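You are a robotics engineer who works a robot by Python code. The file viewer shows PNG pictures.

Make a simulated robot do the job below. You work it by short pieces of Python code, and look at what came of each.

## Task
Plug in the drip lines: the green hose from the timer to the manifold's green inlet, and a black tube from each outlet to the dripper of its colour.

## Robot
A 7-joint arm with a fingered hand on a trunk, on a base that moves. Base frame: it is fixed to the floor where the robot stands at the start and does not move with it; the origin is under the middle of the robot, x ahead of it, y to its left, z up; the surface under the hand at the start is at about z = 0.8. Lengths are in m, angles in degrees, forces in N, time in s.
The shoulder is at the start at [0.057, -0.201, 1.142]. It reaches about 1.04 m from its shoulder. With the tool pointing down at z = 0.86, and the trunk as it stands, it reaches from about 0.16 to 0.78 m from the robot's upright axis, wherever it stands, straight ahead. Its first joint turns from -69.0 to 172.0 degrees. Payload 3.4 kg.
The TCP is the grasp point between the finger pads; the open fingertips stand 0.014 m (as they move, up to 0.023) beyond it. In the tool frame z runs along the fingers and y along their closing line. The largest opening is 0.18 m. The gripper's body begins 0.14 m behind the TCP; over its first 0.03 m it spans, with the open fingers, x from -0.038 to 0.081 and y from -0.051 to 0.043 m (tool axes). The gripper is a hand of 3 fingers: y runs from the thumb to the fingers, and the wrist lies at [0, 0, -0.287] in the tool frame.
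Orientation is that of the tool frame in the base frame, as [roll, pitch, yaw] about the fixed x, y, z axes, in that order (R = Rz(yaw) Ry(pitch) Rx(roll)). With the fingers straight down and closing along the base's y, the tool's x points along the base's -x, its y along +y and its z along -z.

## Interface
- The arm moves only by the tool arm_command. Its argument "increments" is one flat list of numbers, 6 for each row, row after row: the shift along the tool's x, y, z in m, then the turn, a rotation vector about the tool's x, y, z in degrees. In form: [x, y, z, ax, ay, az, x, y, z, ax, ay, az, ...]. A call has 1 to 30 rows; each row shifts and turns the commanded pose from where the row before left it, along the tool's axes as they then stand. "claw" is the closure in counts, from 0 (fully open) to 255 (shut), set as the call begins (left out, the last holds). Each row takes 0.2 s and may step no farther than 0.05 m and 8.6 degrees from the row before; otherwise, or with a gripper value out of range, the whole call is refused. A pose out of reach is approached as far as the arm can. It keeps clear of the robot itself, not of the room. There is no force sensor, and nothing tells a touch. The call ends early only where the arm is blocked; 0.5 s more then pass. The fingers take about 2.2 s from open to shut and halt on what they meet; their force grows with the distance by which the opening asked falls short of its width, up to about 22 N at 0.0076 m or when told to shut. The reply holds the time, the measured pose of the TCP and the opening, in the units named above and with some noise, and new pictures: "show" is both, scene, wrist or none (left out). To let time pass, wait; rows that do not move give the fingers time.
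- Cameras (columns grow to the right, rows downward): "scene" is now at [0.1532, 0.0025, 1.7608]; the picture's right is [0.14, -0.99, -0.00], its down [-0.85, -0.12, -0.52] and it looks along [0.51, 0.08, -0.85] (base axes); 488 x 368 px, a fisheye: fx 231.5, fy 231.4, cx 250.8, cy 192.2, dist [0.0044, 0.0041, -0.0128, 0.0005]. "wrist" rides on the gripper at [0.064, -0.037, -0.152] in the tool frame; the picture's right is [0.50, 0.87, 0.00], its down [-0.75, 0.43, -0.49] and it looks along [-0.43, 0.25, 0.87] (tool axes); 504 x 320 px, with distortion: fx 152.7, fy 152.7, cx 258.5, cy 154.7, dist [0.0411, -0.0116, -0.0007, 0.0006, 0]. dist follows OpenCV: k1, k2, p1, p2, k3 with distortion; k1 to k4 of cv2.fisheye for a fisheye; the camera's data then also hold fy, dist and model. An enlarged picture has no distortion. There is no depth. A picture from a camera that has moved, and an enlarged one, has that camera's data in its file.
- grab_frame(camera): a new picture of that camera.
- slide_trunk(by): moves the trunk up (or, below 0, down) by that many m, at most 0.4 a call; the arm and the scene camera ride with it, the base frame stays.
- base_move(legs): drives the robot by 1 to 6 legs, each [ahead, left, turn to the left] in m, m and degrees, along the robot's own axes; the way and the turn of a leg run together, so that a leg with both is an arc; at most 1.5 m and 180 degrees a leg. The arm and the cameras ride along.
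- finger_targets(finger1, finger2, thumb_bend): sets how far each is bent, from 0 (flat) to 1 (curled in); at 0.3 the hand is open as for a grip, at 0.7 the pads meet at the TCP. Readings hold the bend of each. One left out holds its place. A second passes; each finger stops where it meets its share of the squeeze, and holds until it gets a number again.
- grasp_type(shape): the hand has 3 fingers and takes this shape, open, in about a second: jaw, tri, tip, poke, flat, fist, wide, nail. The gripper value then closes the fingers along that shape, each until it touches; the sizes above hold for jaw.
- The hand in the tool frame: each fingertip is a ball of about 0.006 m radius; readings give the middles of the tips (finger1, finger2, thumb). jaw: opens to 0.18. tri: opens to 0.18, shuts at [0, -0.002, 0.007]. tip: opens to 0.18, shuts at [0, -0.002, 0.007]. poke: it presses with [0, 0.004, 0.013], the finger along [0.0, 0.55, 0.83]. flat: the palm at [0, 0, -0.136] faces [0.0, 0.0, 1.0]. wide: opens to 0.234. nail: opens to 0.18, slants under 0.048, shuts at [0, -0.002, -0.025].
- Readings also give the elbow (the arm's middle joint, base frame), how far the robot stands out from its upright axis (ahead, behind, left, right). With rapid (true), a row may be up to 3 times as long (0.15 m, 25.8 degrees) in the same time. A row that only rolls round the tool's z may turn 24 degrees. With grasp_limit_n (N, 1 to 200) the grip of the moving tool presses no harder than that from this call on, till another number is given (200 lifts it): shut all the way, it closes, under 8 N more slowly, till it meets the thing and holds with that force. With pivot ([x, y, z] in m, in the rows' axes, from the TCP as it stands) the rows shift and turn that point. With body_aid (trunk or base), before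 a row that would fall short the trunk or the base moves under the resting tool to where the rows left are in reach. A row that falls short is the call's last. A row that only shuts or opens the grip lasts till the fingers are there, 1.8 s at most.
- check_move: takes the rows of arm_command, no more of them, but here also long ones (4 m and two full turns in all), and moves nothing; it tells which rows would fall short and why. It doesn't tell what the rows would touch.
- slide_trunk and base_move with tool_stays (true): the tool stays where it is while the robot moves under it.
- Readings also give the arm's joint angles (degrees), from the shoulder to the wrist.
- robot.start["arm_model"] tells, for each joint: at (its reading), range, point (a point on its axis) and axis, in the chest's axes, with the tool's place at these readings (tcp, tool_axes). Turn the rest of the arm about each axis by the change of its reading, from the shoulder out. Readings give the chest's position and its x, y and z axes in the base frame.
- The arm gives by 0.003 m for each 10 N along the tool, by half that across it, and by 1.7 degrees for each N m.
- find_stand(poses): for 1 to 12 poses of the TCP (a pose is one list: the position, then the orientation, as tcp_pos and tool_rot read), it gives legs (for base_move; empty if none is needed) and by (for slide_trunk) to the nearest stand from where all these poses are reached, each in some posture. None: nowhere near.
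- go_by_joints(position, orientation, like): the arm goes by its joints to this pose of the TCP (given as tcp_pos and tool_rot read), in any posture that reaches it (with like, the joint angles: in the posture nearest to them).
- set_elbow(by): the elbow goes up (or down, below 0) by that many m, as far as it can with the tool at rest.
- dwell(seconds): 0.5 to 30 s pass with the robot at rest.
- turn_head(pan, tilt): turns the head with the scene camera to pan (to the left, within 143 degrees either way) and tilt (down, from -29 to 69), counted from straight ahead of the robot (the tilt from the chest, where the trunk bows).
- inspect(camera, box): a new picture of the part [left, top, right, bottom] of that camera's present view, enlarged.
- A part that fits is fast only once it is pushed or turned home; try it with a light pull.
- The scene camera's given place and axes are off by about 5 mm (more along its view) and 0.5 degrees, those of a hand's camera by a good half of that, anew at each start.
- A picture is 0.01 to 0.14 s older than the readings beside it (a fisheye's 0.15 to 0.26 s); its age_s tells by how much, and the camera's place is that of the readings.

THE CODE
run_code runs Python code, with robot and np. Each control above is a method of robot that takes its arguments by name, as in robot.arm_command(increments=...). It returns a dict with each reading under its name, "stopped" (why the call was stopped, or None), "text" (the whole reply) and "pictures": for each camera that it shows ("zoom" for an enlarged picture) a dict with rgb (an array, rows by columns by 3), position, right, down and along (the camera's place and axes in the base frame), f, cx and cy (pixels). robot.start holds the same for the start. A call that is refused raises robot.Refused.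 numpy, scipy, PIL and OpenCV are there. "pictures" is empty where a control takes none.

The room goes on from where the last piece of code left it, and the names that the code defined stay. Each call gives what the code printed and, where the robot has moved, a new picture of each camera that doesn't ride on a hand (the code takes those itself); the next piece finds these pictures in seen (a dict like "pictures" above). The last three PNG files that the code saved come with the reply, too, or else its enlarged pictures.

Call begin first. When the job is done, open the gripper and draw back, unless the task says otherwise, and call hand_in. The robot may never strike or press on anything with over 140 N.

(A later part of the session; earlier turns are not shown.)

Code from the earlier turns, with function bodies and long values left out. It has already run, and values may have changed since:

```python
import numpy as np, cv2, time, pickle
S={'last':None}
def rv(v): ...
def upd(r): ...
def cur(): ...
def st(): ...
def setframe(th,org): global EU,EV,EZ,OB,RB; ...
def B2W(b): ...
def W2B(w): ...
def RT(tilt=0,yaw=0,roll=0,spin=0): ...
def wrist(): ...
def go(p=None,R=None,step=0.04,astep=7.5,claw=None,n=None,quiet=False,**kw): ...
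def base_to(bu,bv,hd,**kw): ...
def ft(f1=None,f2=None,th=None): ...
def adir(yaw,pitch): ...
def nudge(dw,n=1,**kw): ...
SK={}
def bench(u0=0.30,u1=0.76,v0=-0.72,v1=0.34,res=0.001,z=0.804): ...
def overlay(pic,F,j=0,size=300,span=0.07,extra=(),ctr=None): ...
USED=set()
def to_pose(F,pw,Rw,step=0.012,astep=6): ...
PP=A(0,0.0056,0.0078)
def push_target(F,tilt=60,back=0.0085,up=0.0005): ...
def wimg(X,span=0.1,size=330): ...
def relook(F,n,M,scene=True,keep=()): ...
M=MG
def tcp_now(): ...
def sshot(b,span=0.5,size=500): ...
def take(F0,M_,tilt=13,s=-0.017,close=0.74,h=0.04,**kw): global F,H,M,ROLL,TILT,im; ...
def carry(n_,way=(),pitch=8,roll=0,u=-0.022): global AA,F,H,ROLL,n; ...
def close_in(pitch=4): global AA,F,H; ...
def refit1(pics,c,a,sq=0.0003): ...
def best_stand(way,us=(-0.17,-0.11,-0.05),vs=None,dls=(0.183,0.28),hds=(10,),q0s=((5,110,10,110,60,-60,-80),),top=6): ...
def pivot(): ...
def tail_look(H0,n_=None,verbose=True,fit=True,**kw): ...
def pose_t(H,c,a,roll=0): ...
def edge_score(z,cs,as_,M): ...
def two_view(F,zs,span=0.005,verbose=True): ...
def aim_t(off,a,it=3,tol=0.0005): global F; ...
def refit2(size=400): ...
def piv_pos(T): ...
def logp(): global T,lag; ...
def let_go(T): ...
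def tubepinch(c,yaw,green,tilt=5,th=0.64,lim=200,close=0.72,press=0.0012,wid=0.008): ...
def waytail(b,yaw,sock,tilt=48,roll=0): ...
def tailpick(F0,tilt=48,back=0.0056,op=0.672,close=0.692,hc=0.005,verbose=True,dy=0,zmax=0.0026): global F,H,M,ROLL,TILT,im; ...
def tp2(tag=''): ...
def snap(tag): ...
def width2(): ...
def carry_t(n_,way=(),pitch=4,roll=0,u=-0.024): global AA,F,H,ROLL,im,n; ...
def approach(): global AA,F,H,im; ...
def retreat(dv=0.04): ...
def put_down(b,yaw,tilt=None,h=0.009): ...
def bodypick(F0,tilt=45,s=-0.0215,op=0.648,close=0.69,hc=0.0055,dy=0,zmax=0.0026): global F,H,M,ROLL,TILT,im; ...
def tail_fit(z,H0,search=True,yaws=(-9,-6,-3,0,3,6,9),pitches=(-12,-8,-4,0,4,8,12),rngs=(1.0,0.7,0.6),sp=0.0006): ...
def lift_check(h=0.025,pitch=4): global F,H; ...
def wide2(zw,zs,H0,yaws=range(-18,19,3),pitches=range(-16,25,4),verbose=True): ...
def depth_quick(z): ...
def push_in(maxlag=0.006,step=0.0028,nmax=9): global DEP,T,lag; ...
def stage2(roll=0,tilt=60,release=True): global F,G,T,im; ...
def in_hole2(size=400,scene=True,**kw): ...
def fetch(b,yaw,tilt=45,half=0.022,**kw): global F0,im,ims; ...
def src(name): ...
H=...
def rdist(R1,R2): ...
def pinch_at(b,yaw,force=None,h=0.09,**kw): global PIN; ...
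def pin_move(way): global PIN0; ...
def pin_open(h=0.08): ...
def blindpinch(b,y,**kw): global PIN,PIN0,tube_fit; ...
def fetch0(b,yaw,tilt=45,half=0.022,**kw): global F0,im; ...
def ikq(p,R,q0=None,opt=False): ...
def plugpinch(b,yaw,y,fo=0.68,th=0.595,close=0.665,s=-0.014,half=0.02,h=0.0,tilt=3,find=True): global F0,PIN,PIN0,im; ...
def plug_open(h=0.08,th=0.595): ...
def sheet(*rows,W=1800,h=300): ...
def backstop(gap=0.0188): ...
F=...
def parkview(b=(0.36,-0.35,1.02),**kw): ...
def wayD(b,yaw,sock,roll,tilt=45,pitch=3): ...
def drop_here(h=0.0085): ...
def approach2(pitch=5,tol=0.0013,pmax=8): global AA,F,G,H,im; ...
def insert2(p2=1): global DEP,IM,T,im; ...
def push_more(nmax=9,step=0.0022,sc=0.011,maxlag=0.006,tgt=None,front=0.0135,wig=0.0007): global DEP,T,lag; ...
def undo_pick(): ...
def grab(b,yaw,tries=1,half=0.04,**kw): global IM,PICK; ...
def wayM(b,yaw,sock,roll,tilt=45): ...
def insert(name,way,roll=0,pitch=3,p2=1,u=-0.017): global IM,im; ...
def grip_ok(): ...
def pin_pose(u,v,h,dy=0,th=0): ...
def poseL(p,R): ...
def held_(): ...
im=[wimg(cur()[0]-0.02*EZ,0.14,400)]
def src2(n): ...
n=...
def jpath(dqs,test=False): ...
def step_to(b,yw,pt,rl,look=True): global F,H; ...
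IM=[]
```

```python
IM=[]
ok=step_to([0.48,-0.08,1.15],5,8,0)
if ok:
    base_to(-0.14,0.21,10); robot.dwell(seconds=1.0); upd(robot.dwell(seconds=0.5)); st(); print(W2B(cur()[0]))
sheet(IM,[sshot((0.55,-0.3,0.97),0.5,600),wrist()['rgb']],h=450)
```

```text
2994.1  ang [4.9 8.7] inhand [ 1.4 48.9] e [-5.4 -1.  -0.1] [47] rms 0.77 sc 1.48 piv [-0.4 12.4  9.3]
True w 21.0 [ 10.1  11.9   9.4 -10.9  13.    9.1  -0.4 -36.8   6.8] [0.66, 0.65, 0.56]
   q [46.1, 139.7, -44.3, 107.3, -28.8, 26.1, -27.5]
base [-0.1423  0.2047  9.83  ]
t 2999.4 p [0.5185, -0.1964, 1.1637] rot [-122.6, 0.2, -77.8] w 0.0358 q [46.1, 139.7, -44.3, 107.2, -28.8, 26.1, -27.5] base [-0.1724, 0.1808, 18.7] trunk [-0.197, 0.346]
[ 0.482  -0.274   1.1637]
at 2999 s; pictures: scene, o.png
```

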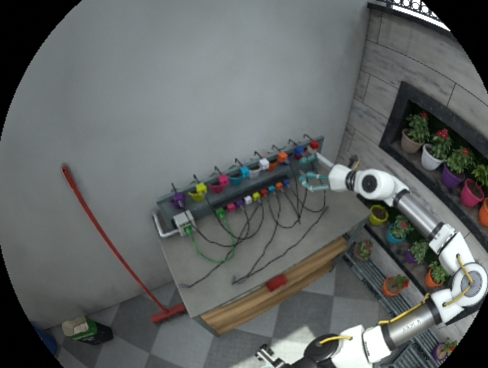

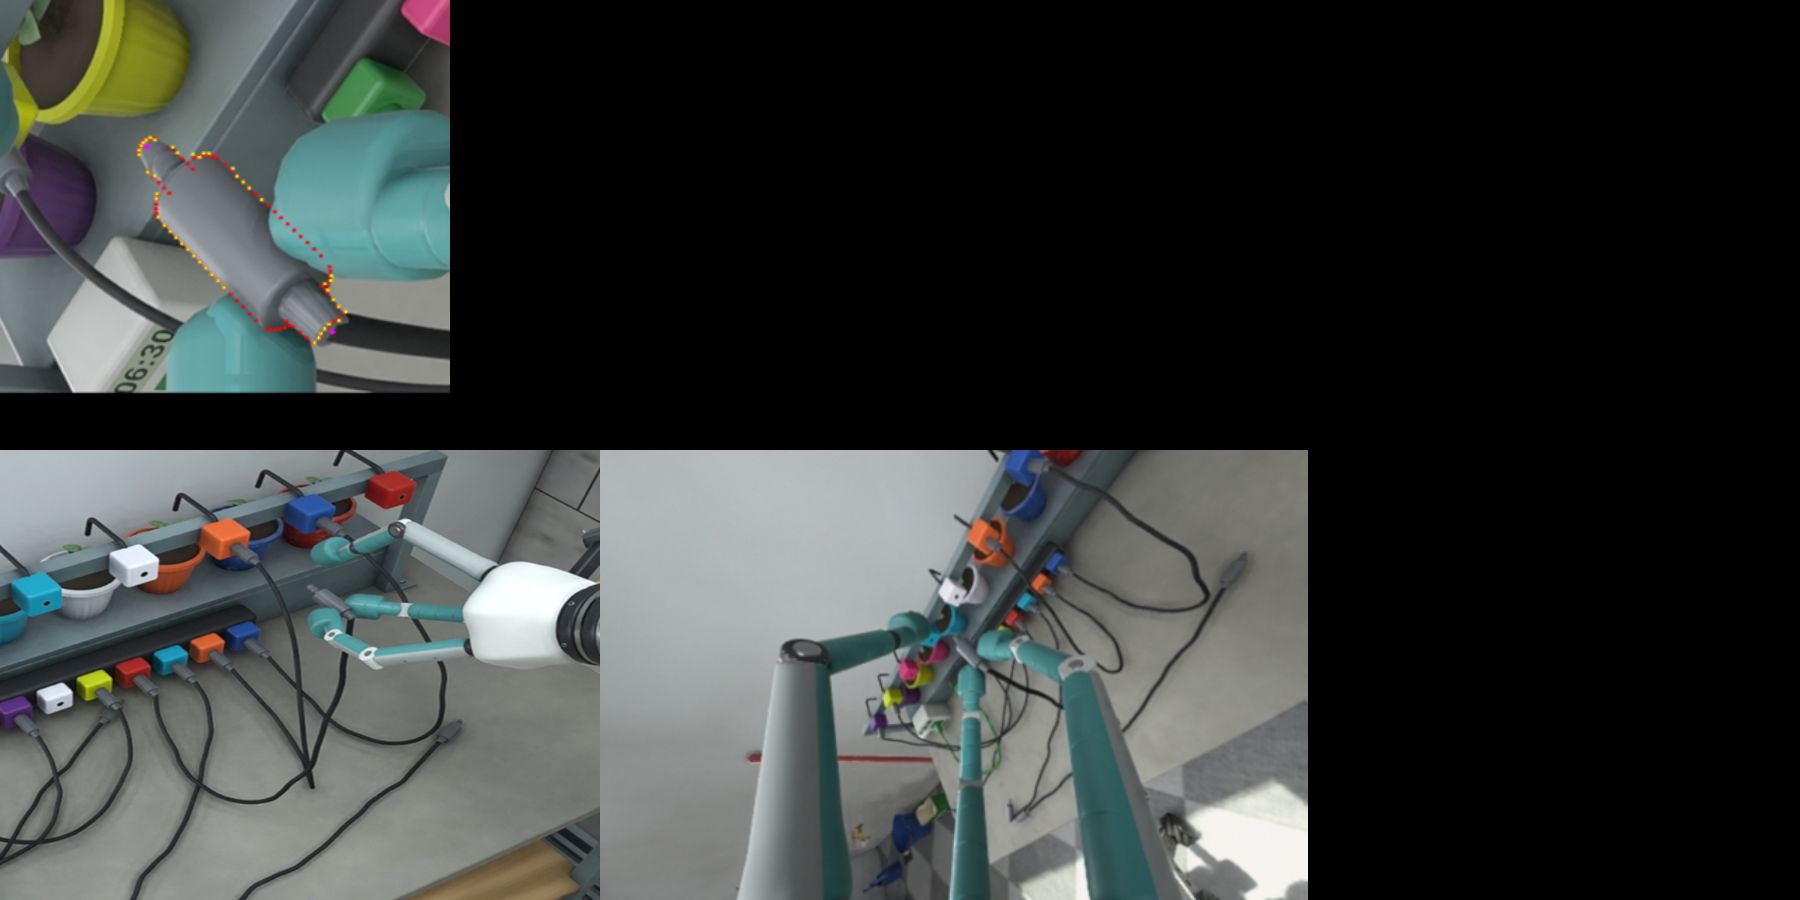

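```python
IM=[]
r=robot.set_elbow(by=-0.08); upd(r); st()
ok=step_to([0.56,-0.33,1.15],0,8,0)
if ok:
    base_to(-0.13,0.09,10); upd(robot.dwell(seconds=1.5)); st(); print(W2B(cur()[0]))
sheet(IM,[sshot((0.58,-0.4,0.97),0.5,600),wrist()['rgb']],h=450)
```

```text
t 3000.6 p [0.5193, -0.197, 1.1632] rot [-122.3, 0.3, -77.9] w 0.0358 q [59.4, 125.9, -38.0, 102.8, -59.6, 41.5, -4.8] base [-0.1724, 0.1807, 18.7] trunk [-0.197, 0.346]
3002.9  ang [-7.6 21.8] inhand [-5.7 34.8] e [-4.2 -0.3 -0.7] [29] rms 0.94 sc 0.81 piv [-0.4 12.4  9.3]
True w 21.0 [ 10.1  11.9   9.4 -10.9  13.    9.1  -0.4 -36.8   6.8] [0.66, 0.65, 0.56]
   q [47.5, 120.9, -30.4, 90.6, -61.0, 42.0, -5.0]
at 3003 s; pictures: scene, o.png
```

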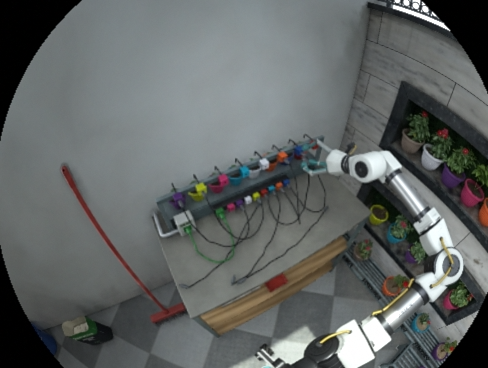

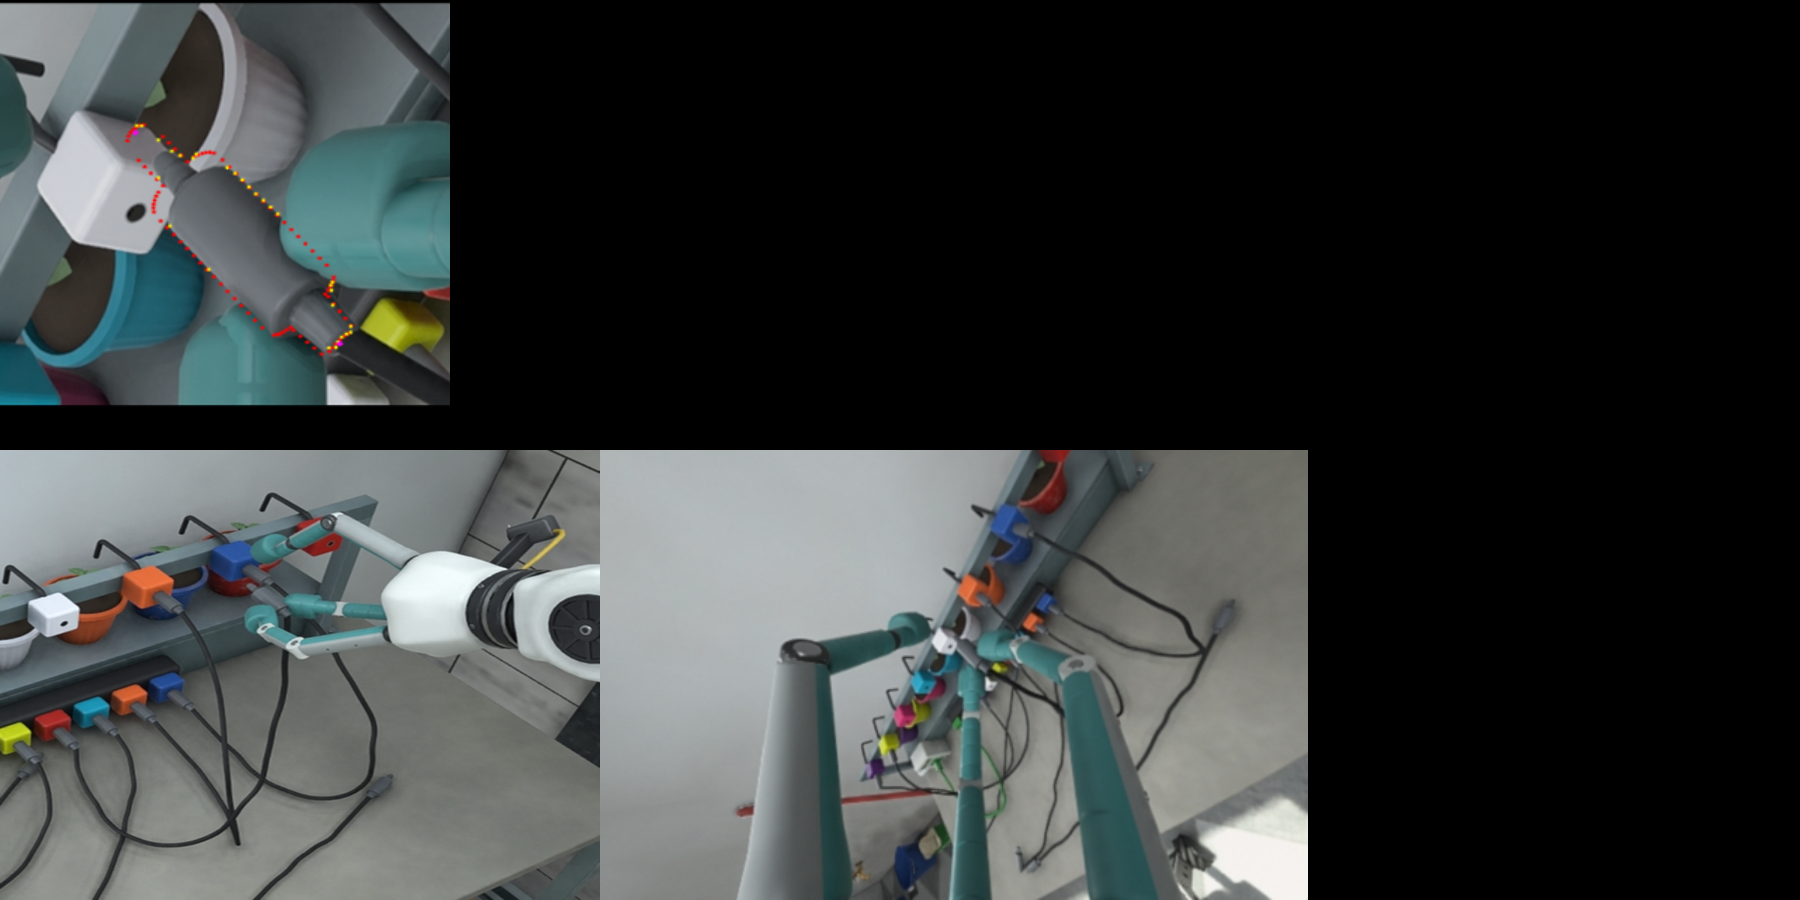

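```python
IM=[]
base_to(-0.13,0.09,10); upd(robot.dwell(seconds=1.5)); st(); print(W2B(cur()[0]))
a=sshot((0.58,-0.4,0.97),0.5,600)
ok=step_to([0.62,-0.52,1.09],-5,5,-5)
sheet(IM+[a],[sshot((0.58,-0.4,0.97),0.5,600),wrist()['rgb']],h=450)
```

```text
base [-0.1299  0.0916 10.33  ]
t 3008.1 p [0.6081, -0.3476, 1.1654] rot [-123.0, -0.2, -82.4] w 0.0358 q [47.0, 122.0, -29.7, 91.9, -61.4, 41.5, -3.6] base [-0.1467, 0.0722, 19.3] trunk [-0.197, 0.346]
[ 0.5472 -0.4372  1.1654]
3010.8  ang [-4.9  5.5] inhand [ 1.  48.3] e [-6.  -1.   0.5] [39] rms 0.64 sc 1.19 piv [-0.4 12.4  9.3]
True w 21.0 [ 10.1  11.9   9.4 -10.9  13.    9.1  -0.4 -36.8   6.8] [0.66, 0.65, 0.56]
   q [33.2, 115.9, -25.5, 79.3, -65.9, 38.7, -6.8]
at 3011 s; pictures: scene, o.png
```

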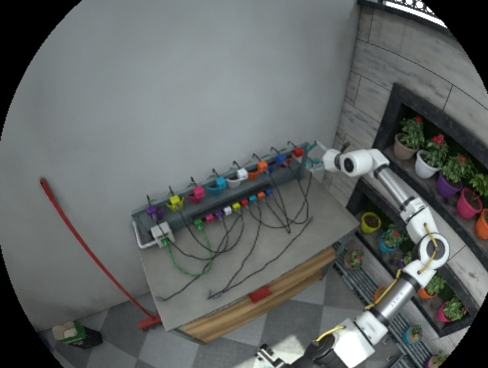

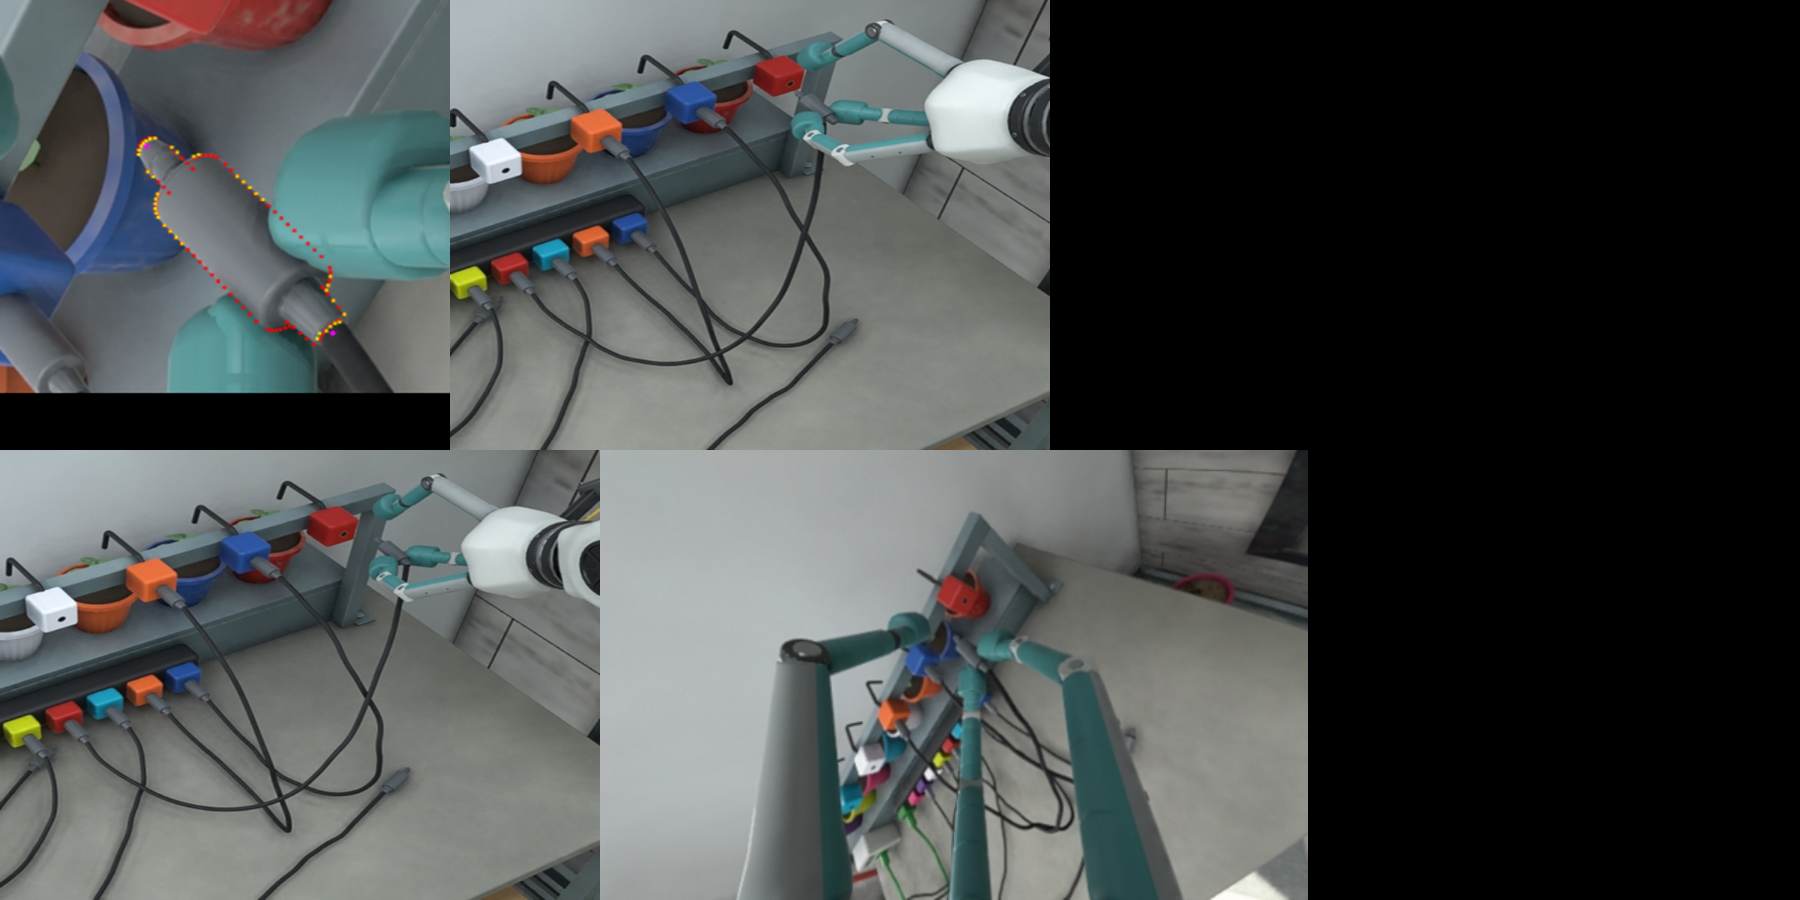

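```python
IM=[]
r=robot.set_elbow(by=-0.05); upd(r); st()
ok=insert('Dred',way=[([0.65,-0.548,1.045],0,4,-5)],roll=-5,pitch=4,p2=2); print(ok); st(); sheet(IM)
```

```text
t 3011.9 p [0.6729, -0.4213, 1.0993] rot [-126.1, -4.8, -87.6] w 0.0358 q [41.0, 108.1, -21.5, 78.5, -78.9, 47.8, -3.1] base [-0.1505, 0.0704, 19.1] trunk [-0.197, 0.346]
True width 21.0 [14.3, 99.9, 2.6, 63.9, -72.5, 47.5, -20.2]
3014.7 holes 3 True tip [-15.    5.7   0.5] ang [5.6 3.9] inhand [ 6.3 47.9] e [-4.5  0.2 -0.3] [18] rms 0.82 sc 0.84 piv [-0.4 12.4  9.3]
wide 1.46 [22] [1.2 1.7] [-13.7   1.9  -0.6]
two views: t [2.  0.5] sc 1.63 [21, 8] rms 0.72 tip [-12.7   2.3  -2.1] [0.8 2. ] e [-2.4 -0.2 -1.8] sd [0.19 0.08 0.16 0.26 0.47]
 [ 10.1  11.9   9.4 -10.9  13.    9.1  -0.4 -36.8   6.8] [0.66, 0.65, 0.56]
  aim [-5.  -0.1 -0.6] [0.6 2. ] 1 True
two views: t [2.  1.5] sc 1.92 [26, 28] rms 0.80 tip [-6.2  0.6 -1.5] [1.2 2.7] e [-3.7  0.1 -3.2] sd [0.08 0.06 0.11 0.16 0.28]
two views: t [0.5 1. ] sc 2.02 [39, 10] rms 0.65 tip [-4.2  0.2  2.5] [0.4 4.5] e [-5.  -0.4 -1.5] sd [0.09 0.06 0.13 0.18 0.3 ]
two views: t [2. 1.] sc 2.10 [34, 17] rms 0.73 tip [-3.2 -0.2 -1.3] [0.9 3.3] e [-4.5 -0.4 -1.6] sd [0.08 0.05 0.1  0.16 0.25]
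 [ 10.1  11.9   9.4 -10.9  13.    9.1  -0.4 -36.8   6.8] [0.66, 0.65, 0.56]
  cmd 2.2 lag 0.4 piv [-32.8  -1.2   1. ] [ 11.  13.   9. -11.  14.   9.] depth [1.7 4.  2.  4. ]
  cmd 4.4 lag 1.1 piv [-31.6   0.1   1. ] [ 10.  14.   9. -11.  14.   8.] depth [ 1.6  3.5  2.  -2. ]
  cmd 6.6 lag 1.0 piv [-29.3   0.1   1.5] [ 10.  14.   9. -11.  14.   8.] depth [1.6 5.5 0.  4. ]
  cmd 8.8 lag 1.9 piv [-28.6   1.   -0.4] [ 10.  15.  10. -12.  15.   9.] depth [1.7 6.  2.  1. ]
  cmd 11.0 lag 2.8 piv [-27.6  -0.3   0.6] [ 10.  16.  10. -11.  16.   9.] depth [1.6 7.  2.  1. ]
  cmd 13.2 lag 3.1 piv [-26.   -0.3  -0.1] [ 10.  16.  10. -11.  18.  10.] depth [1.6 8.  2.  4. ]
True
t 3023.7 p [0.7541, -0.4373, 1.0533] rot [-127.9, -5.0, -82.5] w 0.0395 q [-3.3, 105.8, 10.2, 57.8, -59.6, 43.1, -25.4] base [-0.1505, 0.0703, 19.1] trunk [-0.197, 0.346]
at 3024 s; pictures: scene, o.png
```

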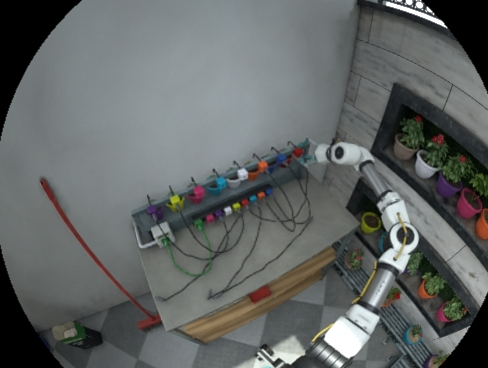

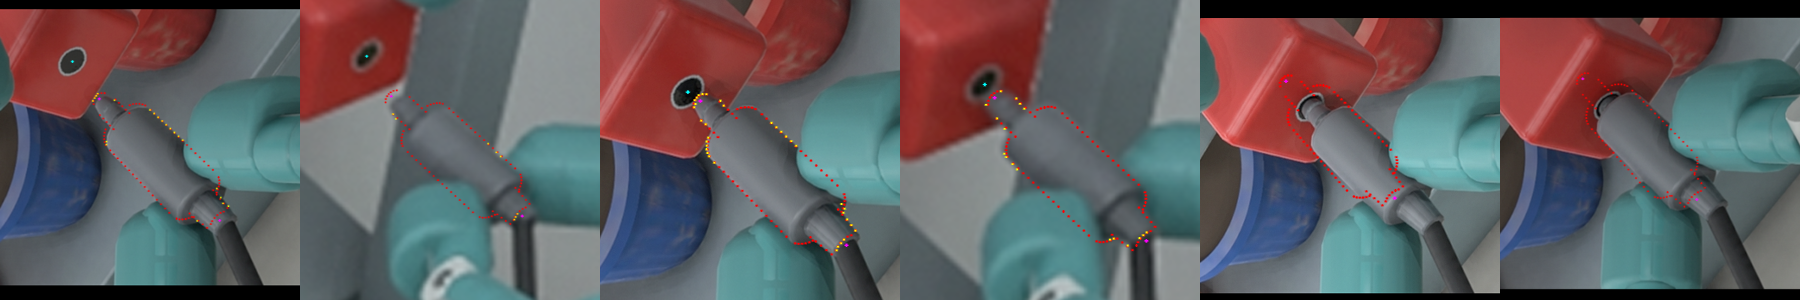

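```python
G=stage2(roll=-5); st(); sheet(im)
```

```text
in hole [ 2.6  8.  -4.   4. ] [53, 32] rms 0.83 gap 4.2 tip [ 7.6 -0.4  1.1] [-3.8  4.5]
pinch err [ 0.1 -0.5  0.4] 1
 [  8.3   4.9   7.7  -8.2   5.5   7.7  -0.5 -35.9   6.6] [0.69, 0.69, 0.57]
  cmd 1.0 lag 0.9 piv [-38.5   1.3  -1.7] [ 6.  7.  8. -7.  4.  8.] depth [ 1.8  9.  -4.  -2. ]
  cmd 2.0 lag 1.9 piv [-38.1  -0.5  -0. ] [ 8.  7.  9. -7.  6.  9.] depth [ 1.6  8.  -2.   1. ]
  cmd 4.8 lag 1.4 piv [-35.9  -1.6   2. ] [11.  6.  8. -8.  7.  8.] depth [ 1.7 10.5 -4.   4. ]
  cmd 7.6 lag -0.2 piv [-33.   -3.1   2.4] [ 8. 19. 10. -2. -3.  3.] depth [1.4 5.5 0.  4. ]
in hole [ 2.4  6.  -2.   4. ] [51, 24] rms 0.96 gap 4.7 tip [ 7.  -0.3  1.1] [-2.4  6.2]
t 3038.9 p [0.7341, -0.4412, 1.0459] rot [-119.8, -4.9, -81.5] w 0.032 q [28.6, 78.2, 18.4, 66.9, -100.5, 58.7, -23.2] base [-0.1505, 0.0703, 19.1] trunk [-0.197, 0.346]
at 3039 s; pictures: scene, o.png
```

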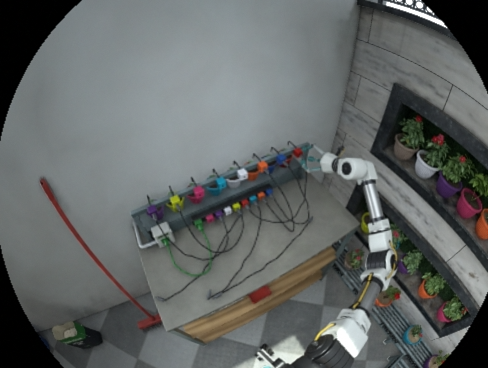

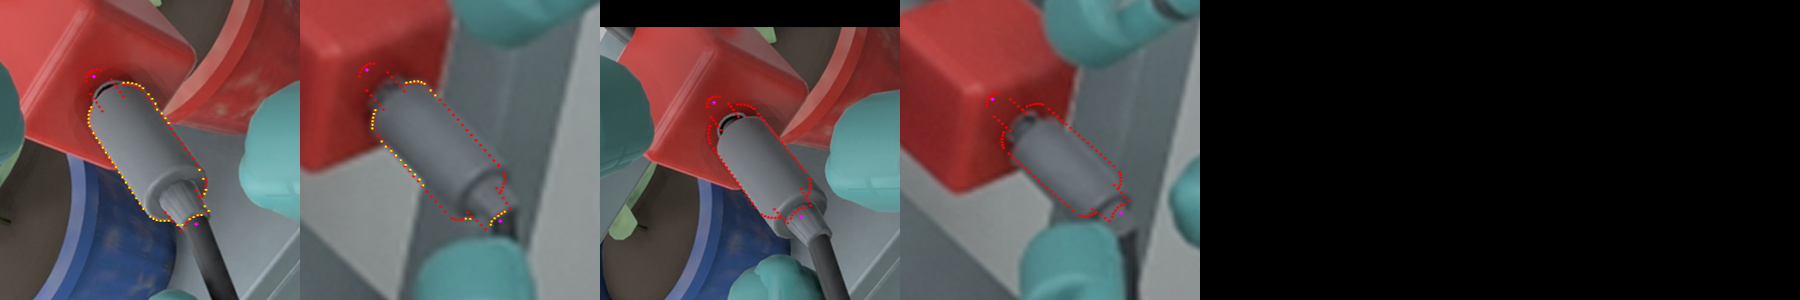

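```python
G=stage2(roll=-5,release=False); st(); sheet(im)
```

```text
in hole [ 2.4  6.  -2.   4. ] [52, 21] rms 0.89 gap 4.6 tip [ 7.1 -0.8  1.3] [-3.5  7.1]
pinch err [-0.1  0.1 -0.1] 2
 [  7.5   3.3   7.6  -8.3   4.1   8.   -0.5 -35.9   6.6] [0.69, 0.69, 0.57]
  cmd 1.0 lag 0.5 piv [-38.8   0.7  -1.7] [ 7.  5.  7. -7.  5.  8.] depth [ 1.7  7.5 -2.   1. ]
  cmd 3.8 lag 1.9 piv [-38.3   0.2   0.2] [ 8.  6.  6. -9.  5.  7.] depth [ 1.7  7.  -2.  -2. ]
  cmd 6.6 lag 1.6 piv [-38.4  -3.8  -3.8] [ 9.  8.  6. -6. 12.  5.] depth [ 1.8  6.   2.  -2. ]
  cmd 7.6 lag 3.0 piv [-36.9  -1.8  -3.3] [ 9.  9.  7. -3.  9.  7.] depth [ 1.8  8.5 -4.  -2. ]
  cmd 8.6 lag 2.8 piv [-33.3  -0.5   1.2] [ 9.  0.  9. -6. 10.  7.] depth [ 1.   7.5 -4.  -2. ]
in hole [ 2.4  7.5 -4.   4. ] [47, 24] rms 0.78 gap 4.1 tip [ 7.6 -0.7  0.8] [-4.6  4.9]
t 3051.2 p [0.7302, -0.4369, 1.051] rot [-120.3, -5.3, -81.4] w 0.0323 q [27.4, 79.4, 18.8, 67.8, -100.0, 58.9, -22.1] base [-0.1505, 0.0703, 19.1] trunk [-0.197, 0.346]
at 3051 s; pictures: scene, o.png
```

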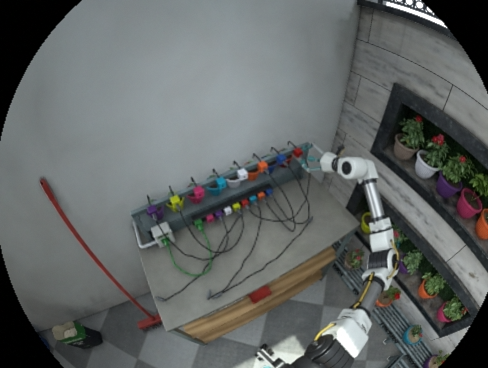

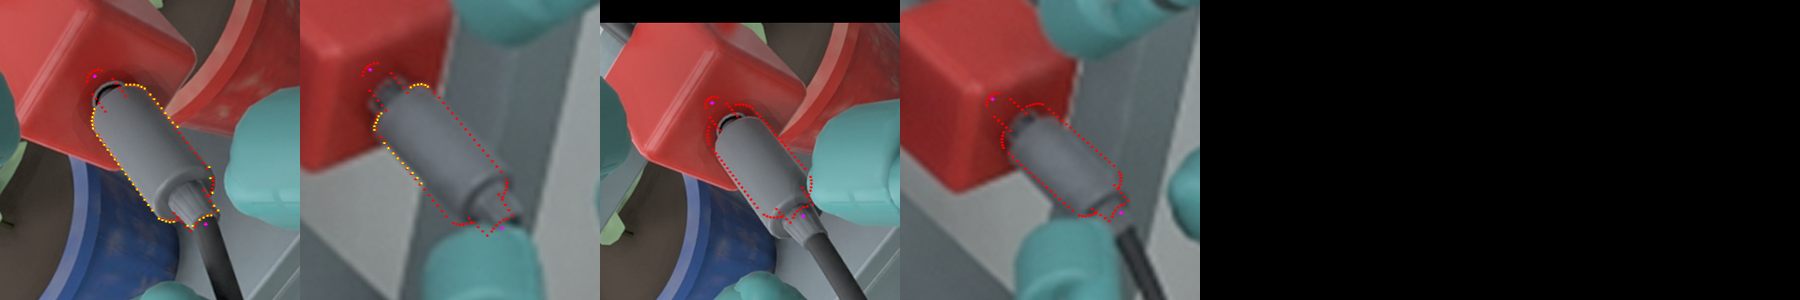

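```python
G=stage2(roll=-5,release=False); st(); sheet(im)
```

```text
in hole [ 2.5  7.  -4.   4. ] [49, 23] rms 0.83 gap 4.1 tip [ 7.6 -0.6  0.9] [-4.5  4.8]
pinch err [-0.4 -0.4 -0.4] 1
 [  8.5   2.9   7.   -6.8   4.4   6.9  -0.5 -35.9   6.6] [0.69, 0.7, 0.57]
  cmd 1.0 lag 0.6 piv [-38.7   1.6  -0.1] [ 9.  3.  6. -7.  4.  6.] depth [ 1.6  8.  -4.   1. ]
  cmd 3.8 lag 2.9 piv [-38.3   1.   -2.1] [ 8.  7.  8. -9.  8.  8.] depth [ 1.7  8.  -4.   4. ]
  cmd 4.8 lag 2.1 piv [-36.9   0.7  -0.5] [ 9.  7.  7. -9.  7.  8.] depth [ 1.7  8.  -2.  -2. ]
  cmd 7.6 lag 4.6 piv [-36.4   0.4   0. ] [ 8.  7.  8. -9.  7.  7.] depth [ 1.6  8.   0.  -2. ]
  cmd 10.4 lag 3.8 piv [-33.3  -0.3  -1.3] [10.  8.  8. -8.  9.  8.] depth [ 1.6 10.5  0.   1. ]
  cmd 13.2 lag 5.3 piv [-31.2   0.9   0.3] [  8.   7.   8. -10.   7.   8.] depth [ 1.5 12.  -2.  -2. ]
in hole [ 2.6 10.   0.   1. ] [50, 15] rms 0.78 gap 0.9 tip [10.9 -0.7  0.3] [-1.8  2.6]
t 3063.6 p [0.7328, -0.4402, 1.0508] rot [-119.7, -5.1, -81.4] w 0.032 q [26.8, 79.3, 18.8, 67.3, -99.1, 57.7, -22.7] base [-0.1505, 0.0703, 19.1] trunk [-0.197, 0.346]
at 3064 s; pictures: scene, o.png
```

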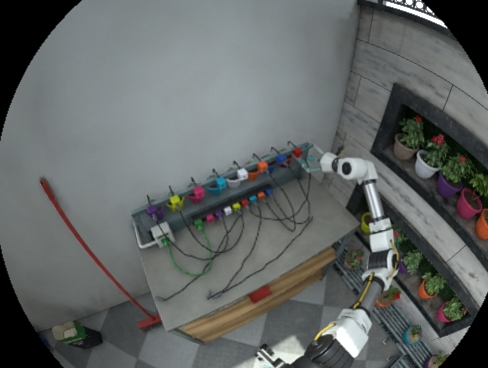

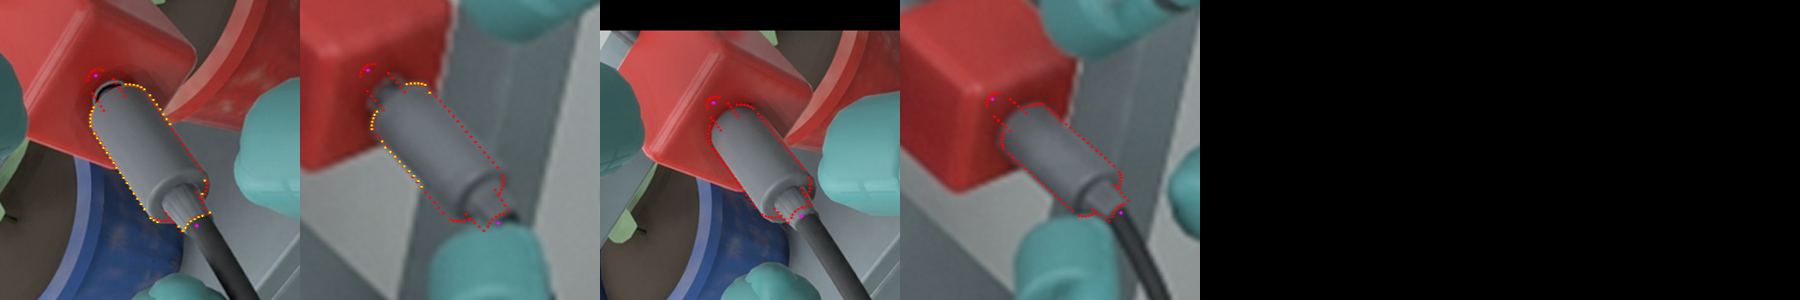

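```python
G=in_hole2(size=500); 
z=relook(None,n,M); 
sheet([G['img'],wimg(SK[n]-0.005*EU,0.03,500)],h=500)
```

```text
in hole [ 2.4 10.   0.   1. ] [51, 16] rms 0.78 gap 0.8 tip [11.  -0.7  0.3] [-1.9  2.5]
at 3064 s; pictures: o.png
```

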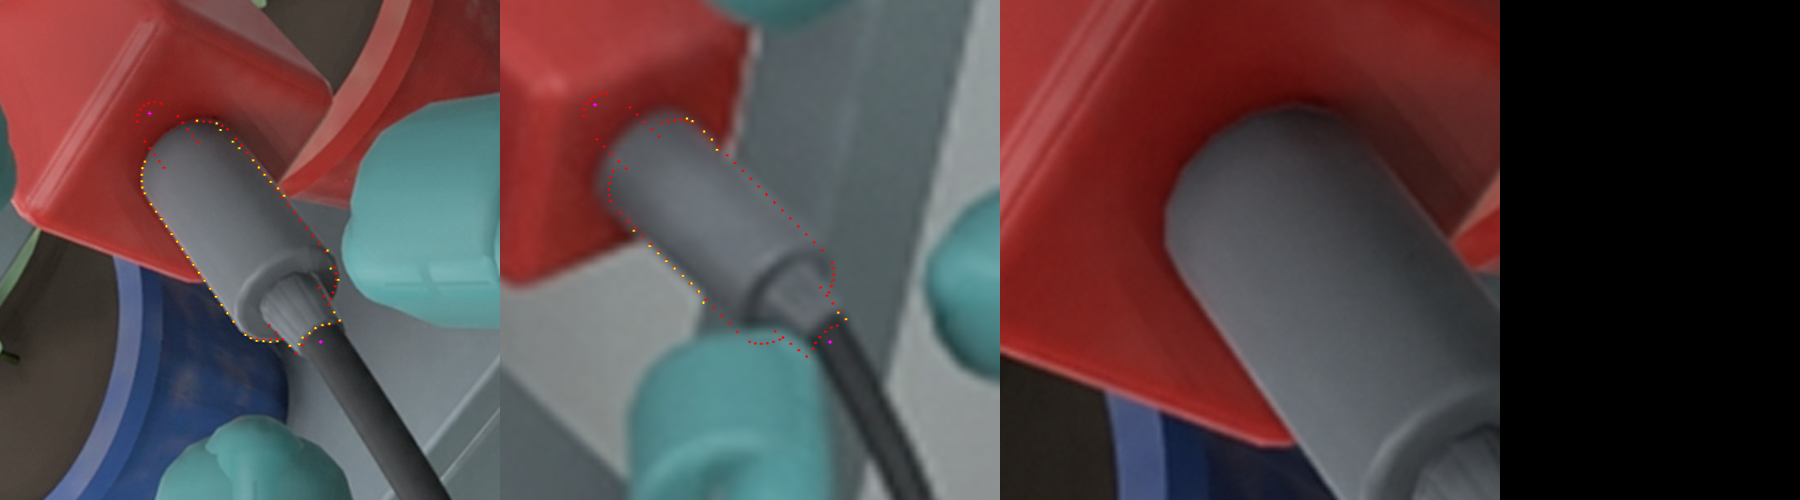

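```python
def pull_test(G,roll=0,tilt=60,back=-0.009,dist=0.006):
    global im
    R=RT(tilt,0,roll,-90); p,R_=push_target(G,tilt=tilt,back=back,up=0); X=p+R_@PP
    to_pose(G,X+0.004*EZ-0.003*EU-R@PP,R)
    for i in range(4):
        T=tcp_now(); e=X-(T['tcp'][0]+T['tcp'][1]@PP); eb=RB.T@e
        if abs(eb[0])<0.0015 and abs(eb[1])<0.001 and abs(eb[2])<0.001: break
        nudge(e*(1 if i==0 else 0.8))
    ft(0.67,0.67,None); ft(0.686,0.686,None); tp2('pinched'); T=tcp_now(); im=[overlay(T['pic'],dict(c=SK[n].copy(),a=EU,M=M),None,size=300,span=0.07,ctr=SK[n]-0.018*EU)]
    for i in range(3):
        nudge(-dist/3*EU); T=tcp_now(); q=piv_pos(T); dq=depth_quick(T['pic']); tp2('piv %s depth %s'%((q*1000).round(1),np.round(dq,1)))
    im.append(overlay(T['pic'],dict(c=SK[n].copy(),a=EU,M=M),None,size=300,span=0.07,ctr=SK[n]-0.018*EU))
    nudge(0.6*dist*EU); ft(0.645,0.645,None); nudge(-0.014*EU+0.006*EZ,2); G=in_hole2(size=300); im.append(G['img']); return G
G=pull_test(G,roll=-5); sheet(im)
```

```text
pinched [ 11.6   3.1   8.5 -11.1   6.3   8.5  -0.5 -35.9   6.6] [0.68, 0.67, 0.57]
piv [-19.1  -0.6   0.9] depth [ 1.4 12.5  0.   1. ] [ 11.6   3.1   8.5 -11.1   6.3   8.5  -0.5 -35.9   6.6] [0.68, 0.67, 0.57]
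piv [-19.6  -0.3   0.3] depth [ 1.6 12.5  2.   1. ] [ 11.6   3.1   8.5 -12.6   5.8   9.4  -0.5 -35.9   6.6] [0.68, 0.67, 0.57]
piv [-22.3   0.1   0.6] depth [ 1.4 12.   2.  -2. ] [ 11.    2.6   7.  -12.6   5.8   9.4  -0.5 -35.9   6.6] [0.68, 0.67, 0.57]
in hole [ 2.3 12.   0.   1. ] [50, 33] rms 0.75 gap -0.1 tip [11.9  0.1  0.6] [0.1 0.7]
at 3074 s; pictures: scene, o.png
```

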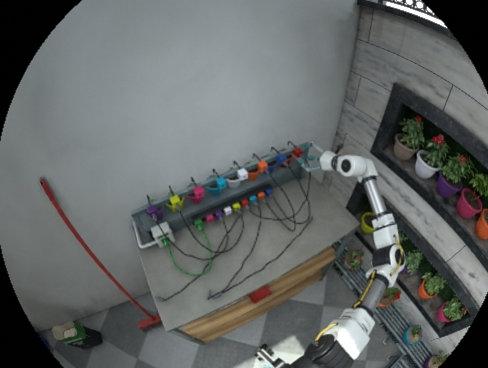

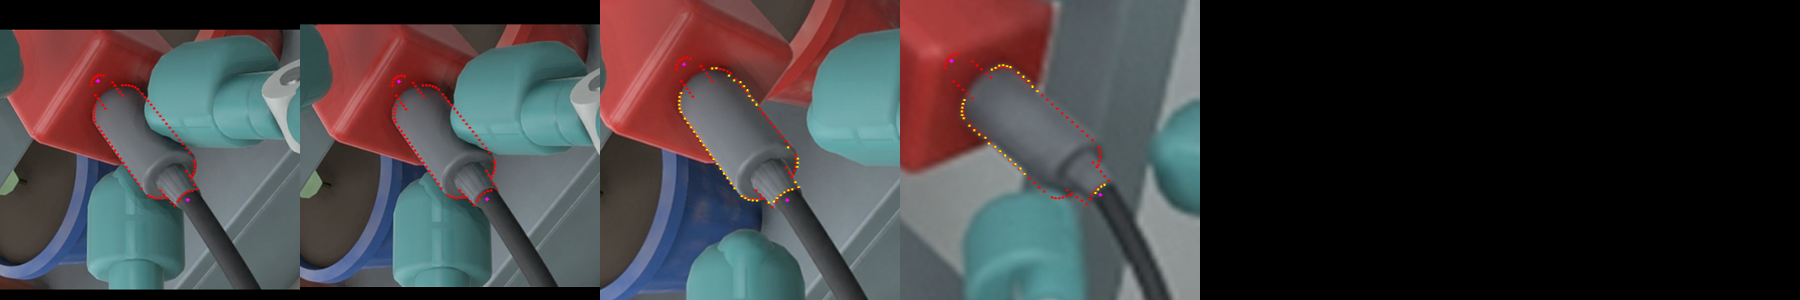

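```python
USED.add('Dred')
nudge(-0.02*EU+0.05*EZ,3); nudge(-0.10*EU+0.04*EZ,3); st()
r=go(B2W([0.47,-0.48,1.14]),RT(45,0,0,-90),step=0.03); st()
base_to(-0.12,0.33,10); upd(robot.dwell(seconds=1.0)); st()
sheet([bench(0.3,0.76,-0.72,0.34,0.0006)],h=770,W=1900)
```

```text
t 3077.2 p [0.6183, -0.4604, 1.1388] rot [-120.2, -5.0, -81.1] w 0.0341 q [22.7, 74.1, 51.8, 79.1, -111.1, 85.6, -22.4] base [-0.1505, 0.0703, 19.1] trunk [-0.197, 0.346]
t 3078.6 p [0.5388, -0.4009, 1.1379] rot [-135.0, 0.0, -81.1] w 0.0341 q [21.3, 79.8, 53.2, 86.1, -107.4, 104.9, -7.5] base [-0.1505, 0.0703, 19.1] trunk [-0.191, 0.352]
base [-0.1105  0.3231 10.23  ]
t 3083.7 p [0.5211, -0.1669, 1.1382] rot [-135.0, 0.0, -81.2] w 0.0341 q [21.3, 79.9, 53.1, 86.0, -107.3, 104.9, -7.5] base [-0.1588, 0.3017, 19.1] trunk [-0.191, 0.352]
at 3084 s; pictures: scene, o.png
```

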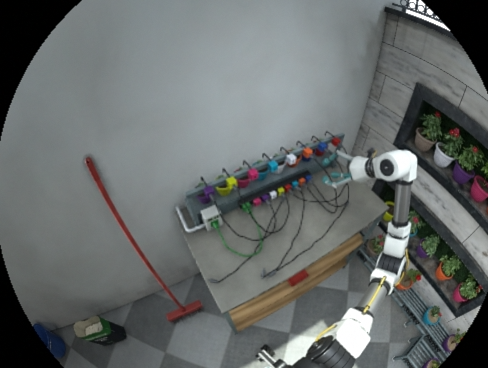

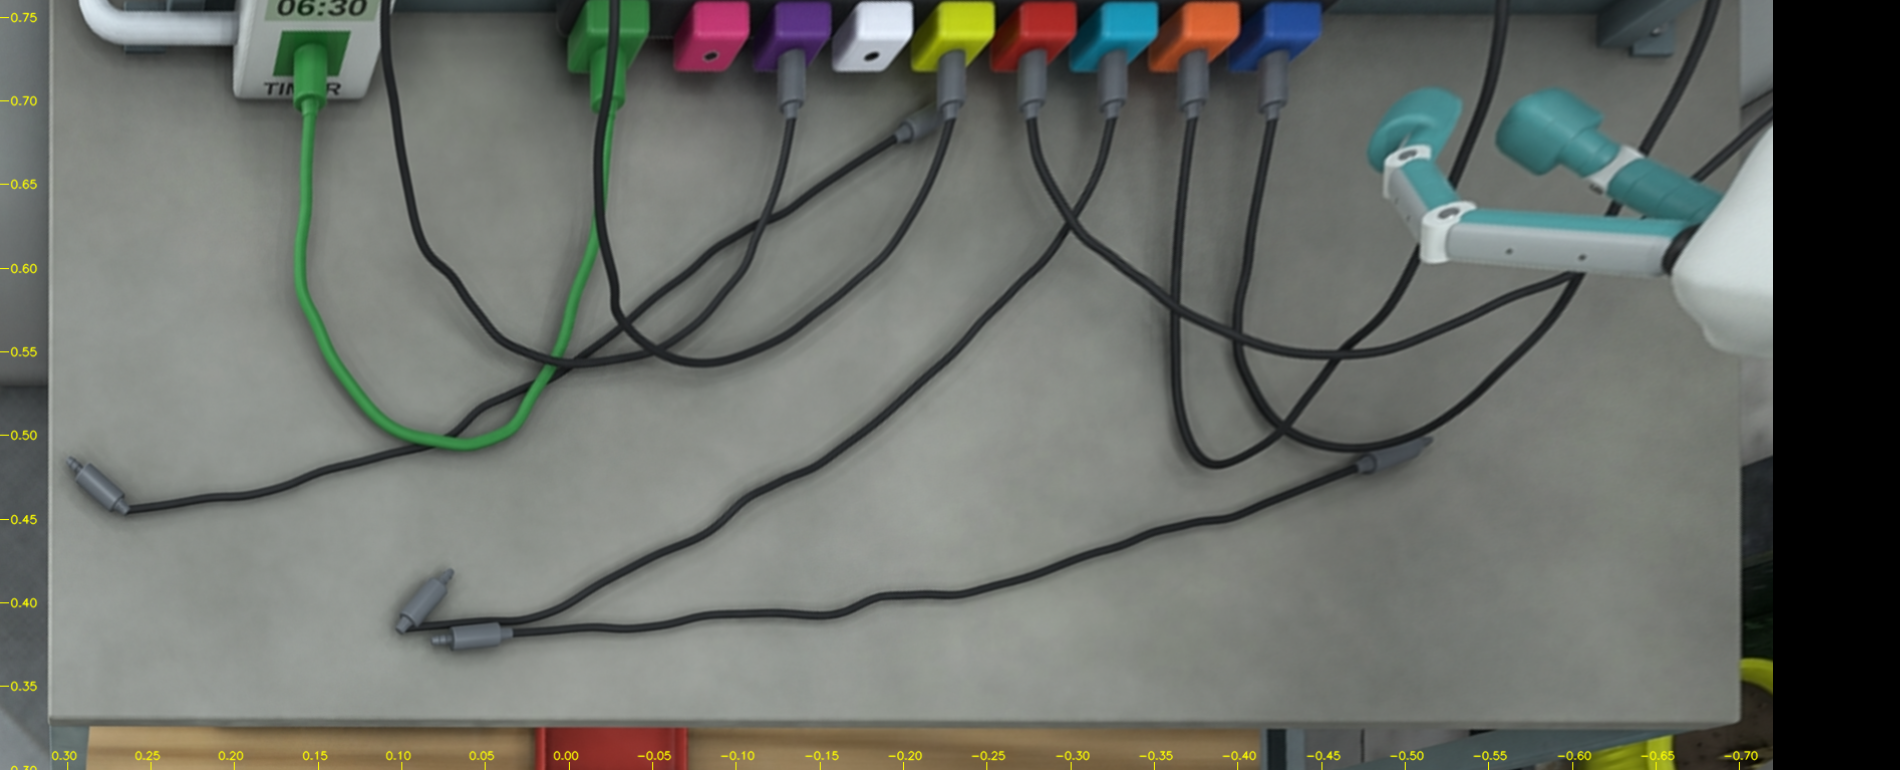

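```python
r=go(B2W([0.45,-0.10,1.02]),RT(25,15,0,-90),step=0.035); st()
r=go(B2W([0.43,-0.045,0.92]),RT(5,115,0,0),step=0.035); st()
P=pinch_at((0.425,-0.045),-65,force=115); print(P); st(); sheet(im)
```

```text
t 3085.5 p [0.4586, -0.0302, 1.0205] rot [-155.3, -0.1, -66.2] w 0.0341 q [15.8, 79.9, 40.5, 101.1, -94.2, 110.5, 0.9] base [-0.1588, 0.3017, 19.1] trunk [-0.191, 0.352]
t 3086.9 p [0.4339, 0.0238, 0.9213] rot [-179.9, 5.3, -56.4] w 0.0341 q [-2.0, 103.0, 20.4, 95.4, -72.0, 95.2, -4.4] base [-0.1587, 0.3018, 19.1] trunk [-0.191, 0.352]
above True 115 [-0.6, 99.1, 18.8, 98.0, -75.8, 94.7, -3.9]
tube [ 0.4259 -0.0445  0.8043] 119 sc 0.34
z 1.4 0.1 [[0.0056, 0.0018, 0.0076], [-0.0064, 0.0029, 0.0071], [0.0004, -0.0203, 0.0076]]
[[0.0066, 0.0053, 0.007], [-0.006, 0.0044, 0.0072], [-0.0004, -0.0123, 0.0087]] width 17.1
(array([0.4276, 0.0217, 0.8043]), np.int64(119))
t 3094.2 p [0.4226, 0.0151, 0.8147] rot [-179.8, 5.3, -52.4] w 0.0028 q [-3.5, 94.3, 14.3, 99.9, -81.0, 88.7, -7.7] base [-0.1643, 0.3044, 19.5] trunk [-0.191, 0.352]
at 3094 s; pictures: scene, o.png
```

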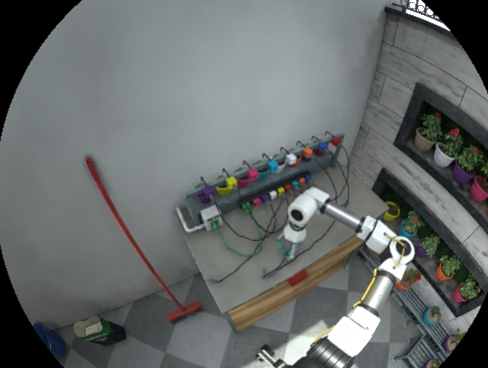

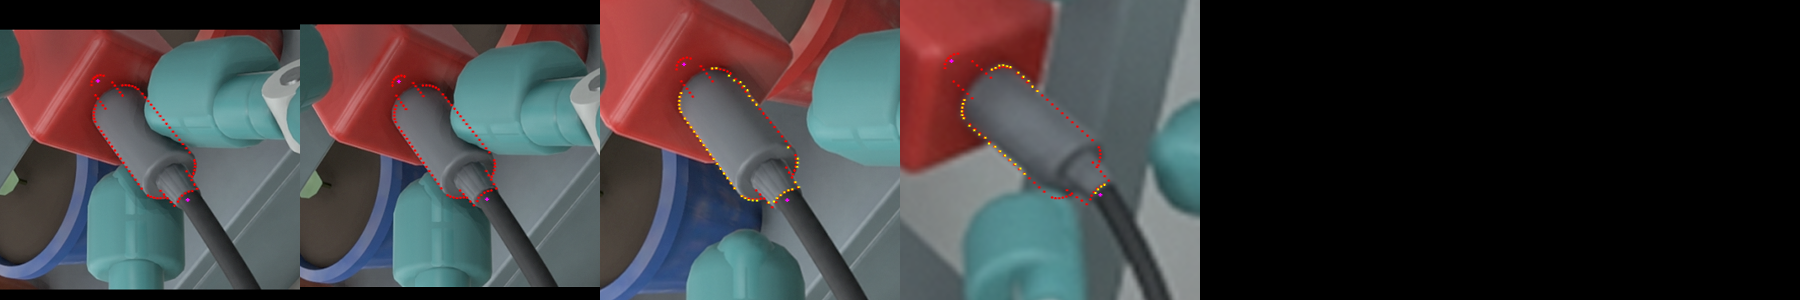

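```python
PIN0=cur()
a=wimg(cur()[0],0.1,350)
ok=pin_move([(0.44,-0.09,0.003,-5),(0.455,-0.16,0.003,-15)])
sheet([a,wimg(cur()[0],0.1,350),bench(0.3,0.76,-0.4,0.34)],h=450)
```

```text
True width 16.6
True width 16.6
at 3097 s; pictures: scene, o.png
```

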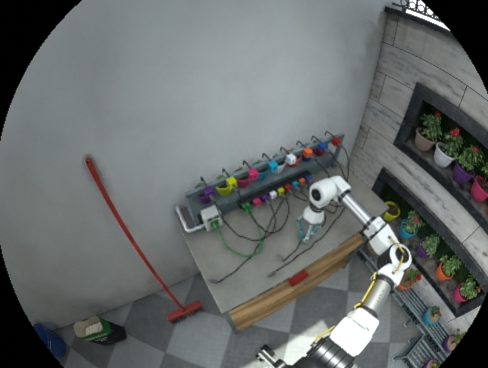

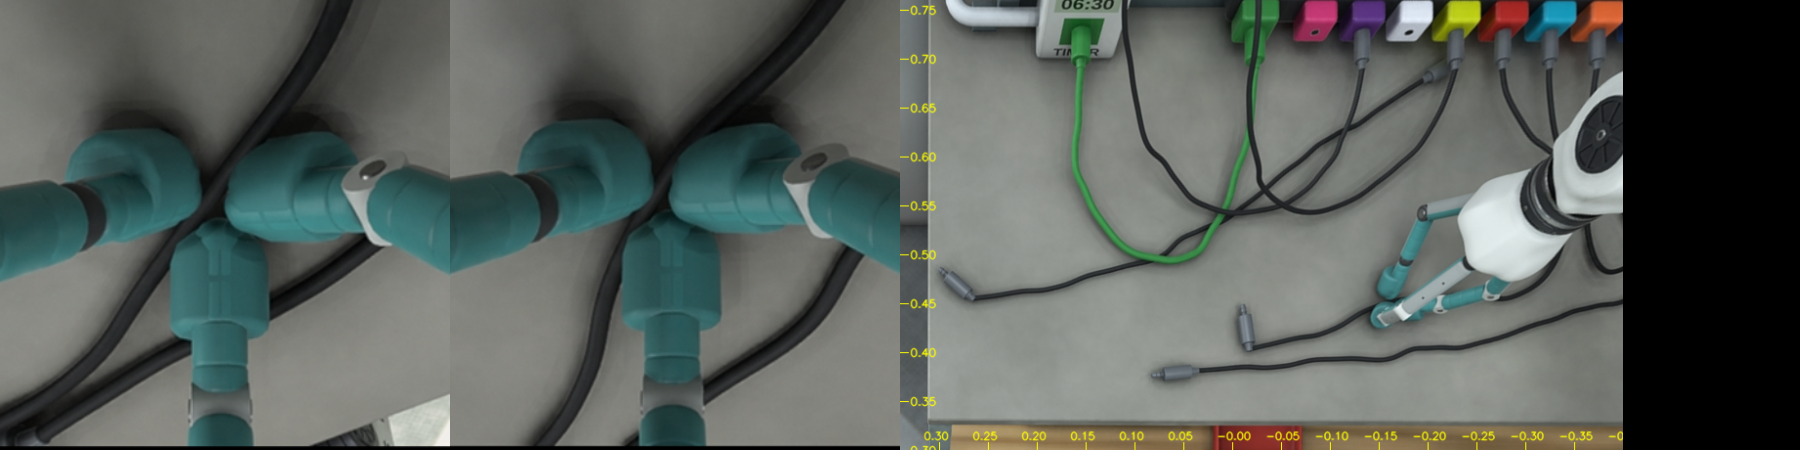

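```python
ok=pin_move([(0.468,-0.15,0.003,-25),(0.468,-0.15,0.0003,-25)]); pin_open(0.1)
sheet([wrist()['rgb'],bench(0.3,0.76,-0.4,0.34)],h=450)
```

```text
True width 16.6
True width 16.6
at 3103 s; pictures: scene, o.png
```

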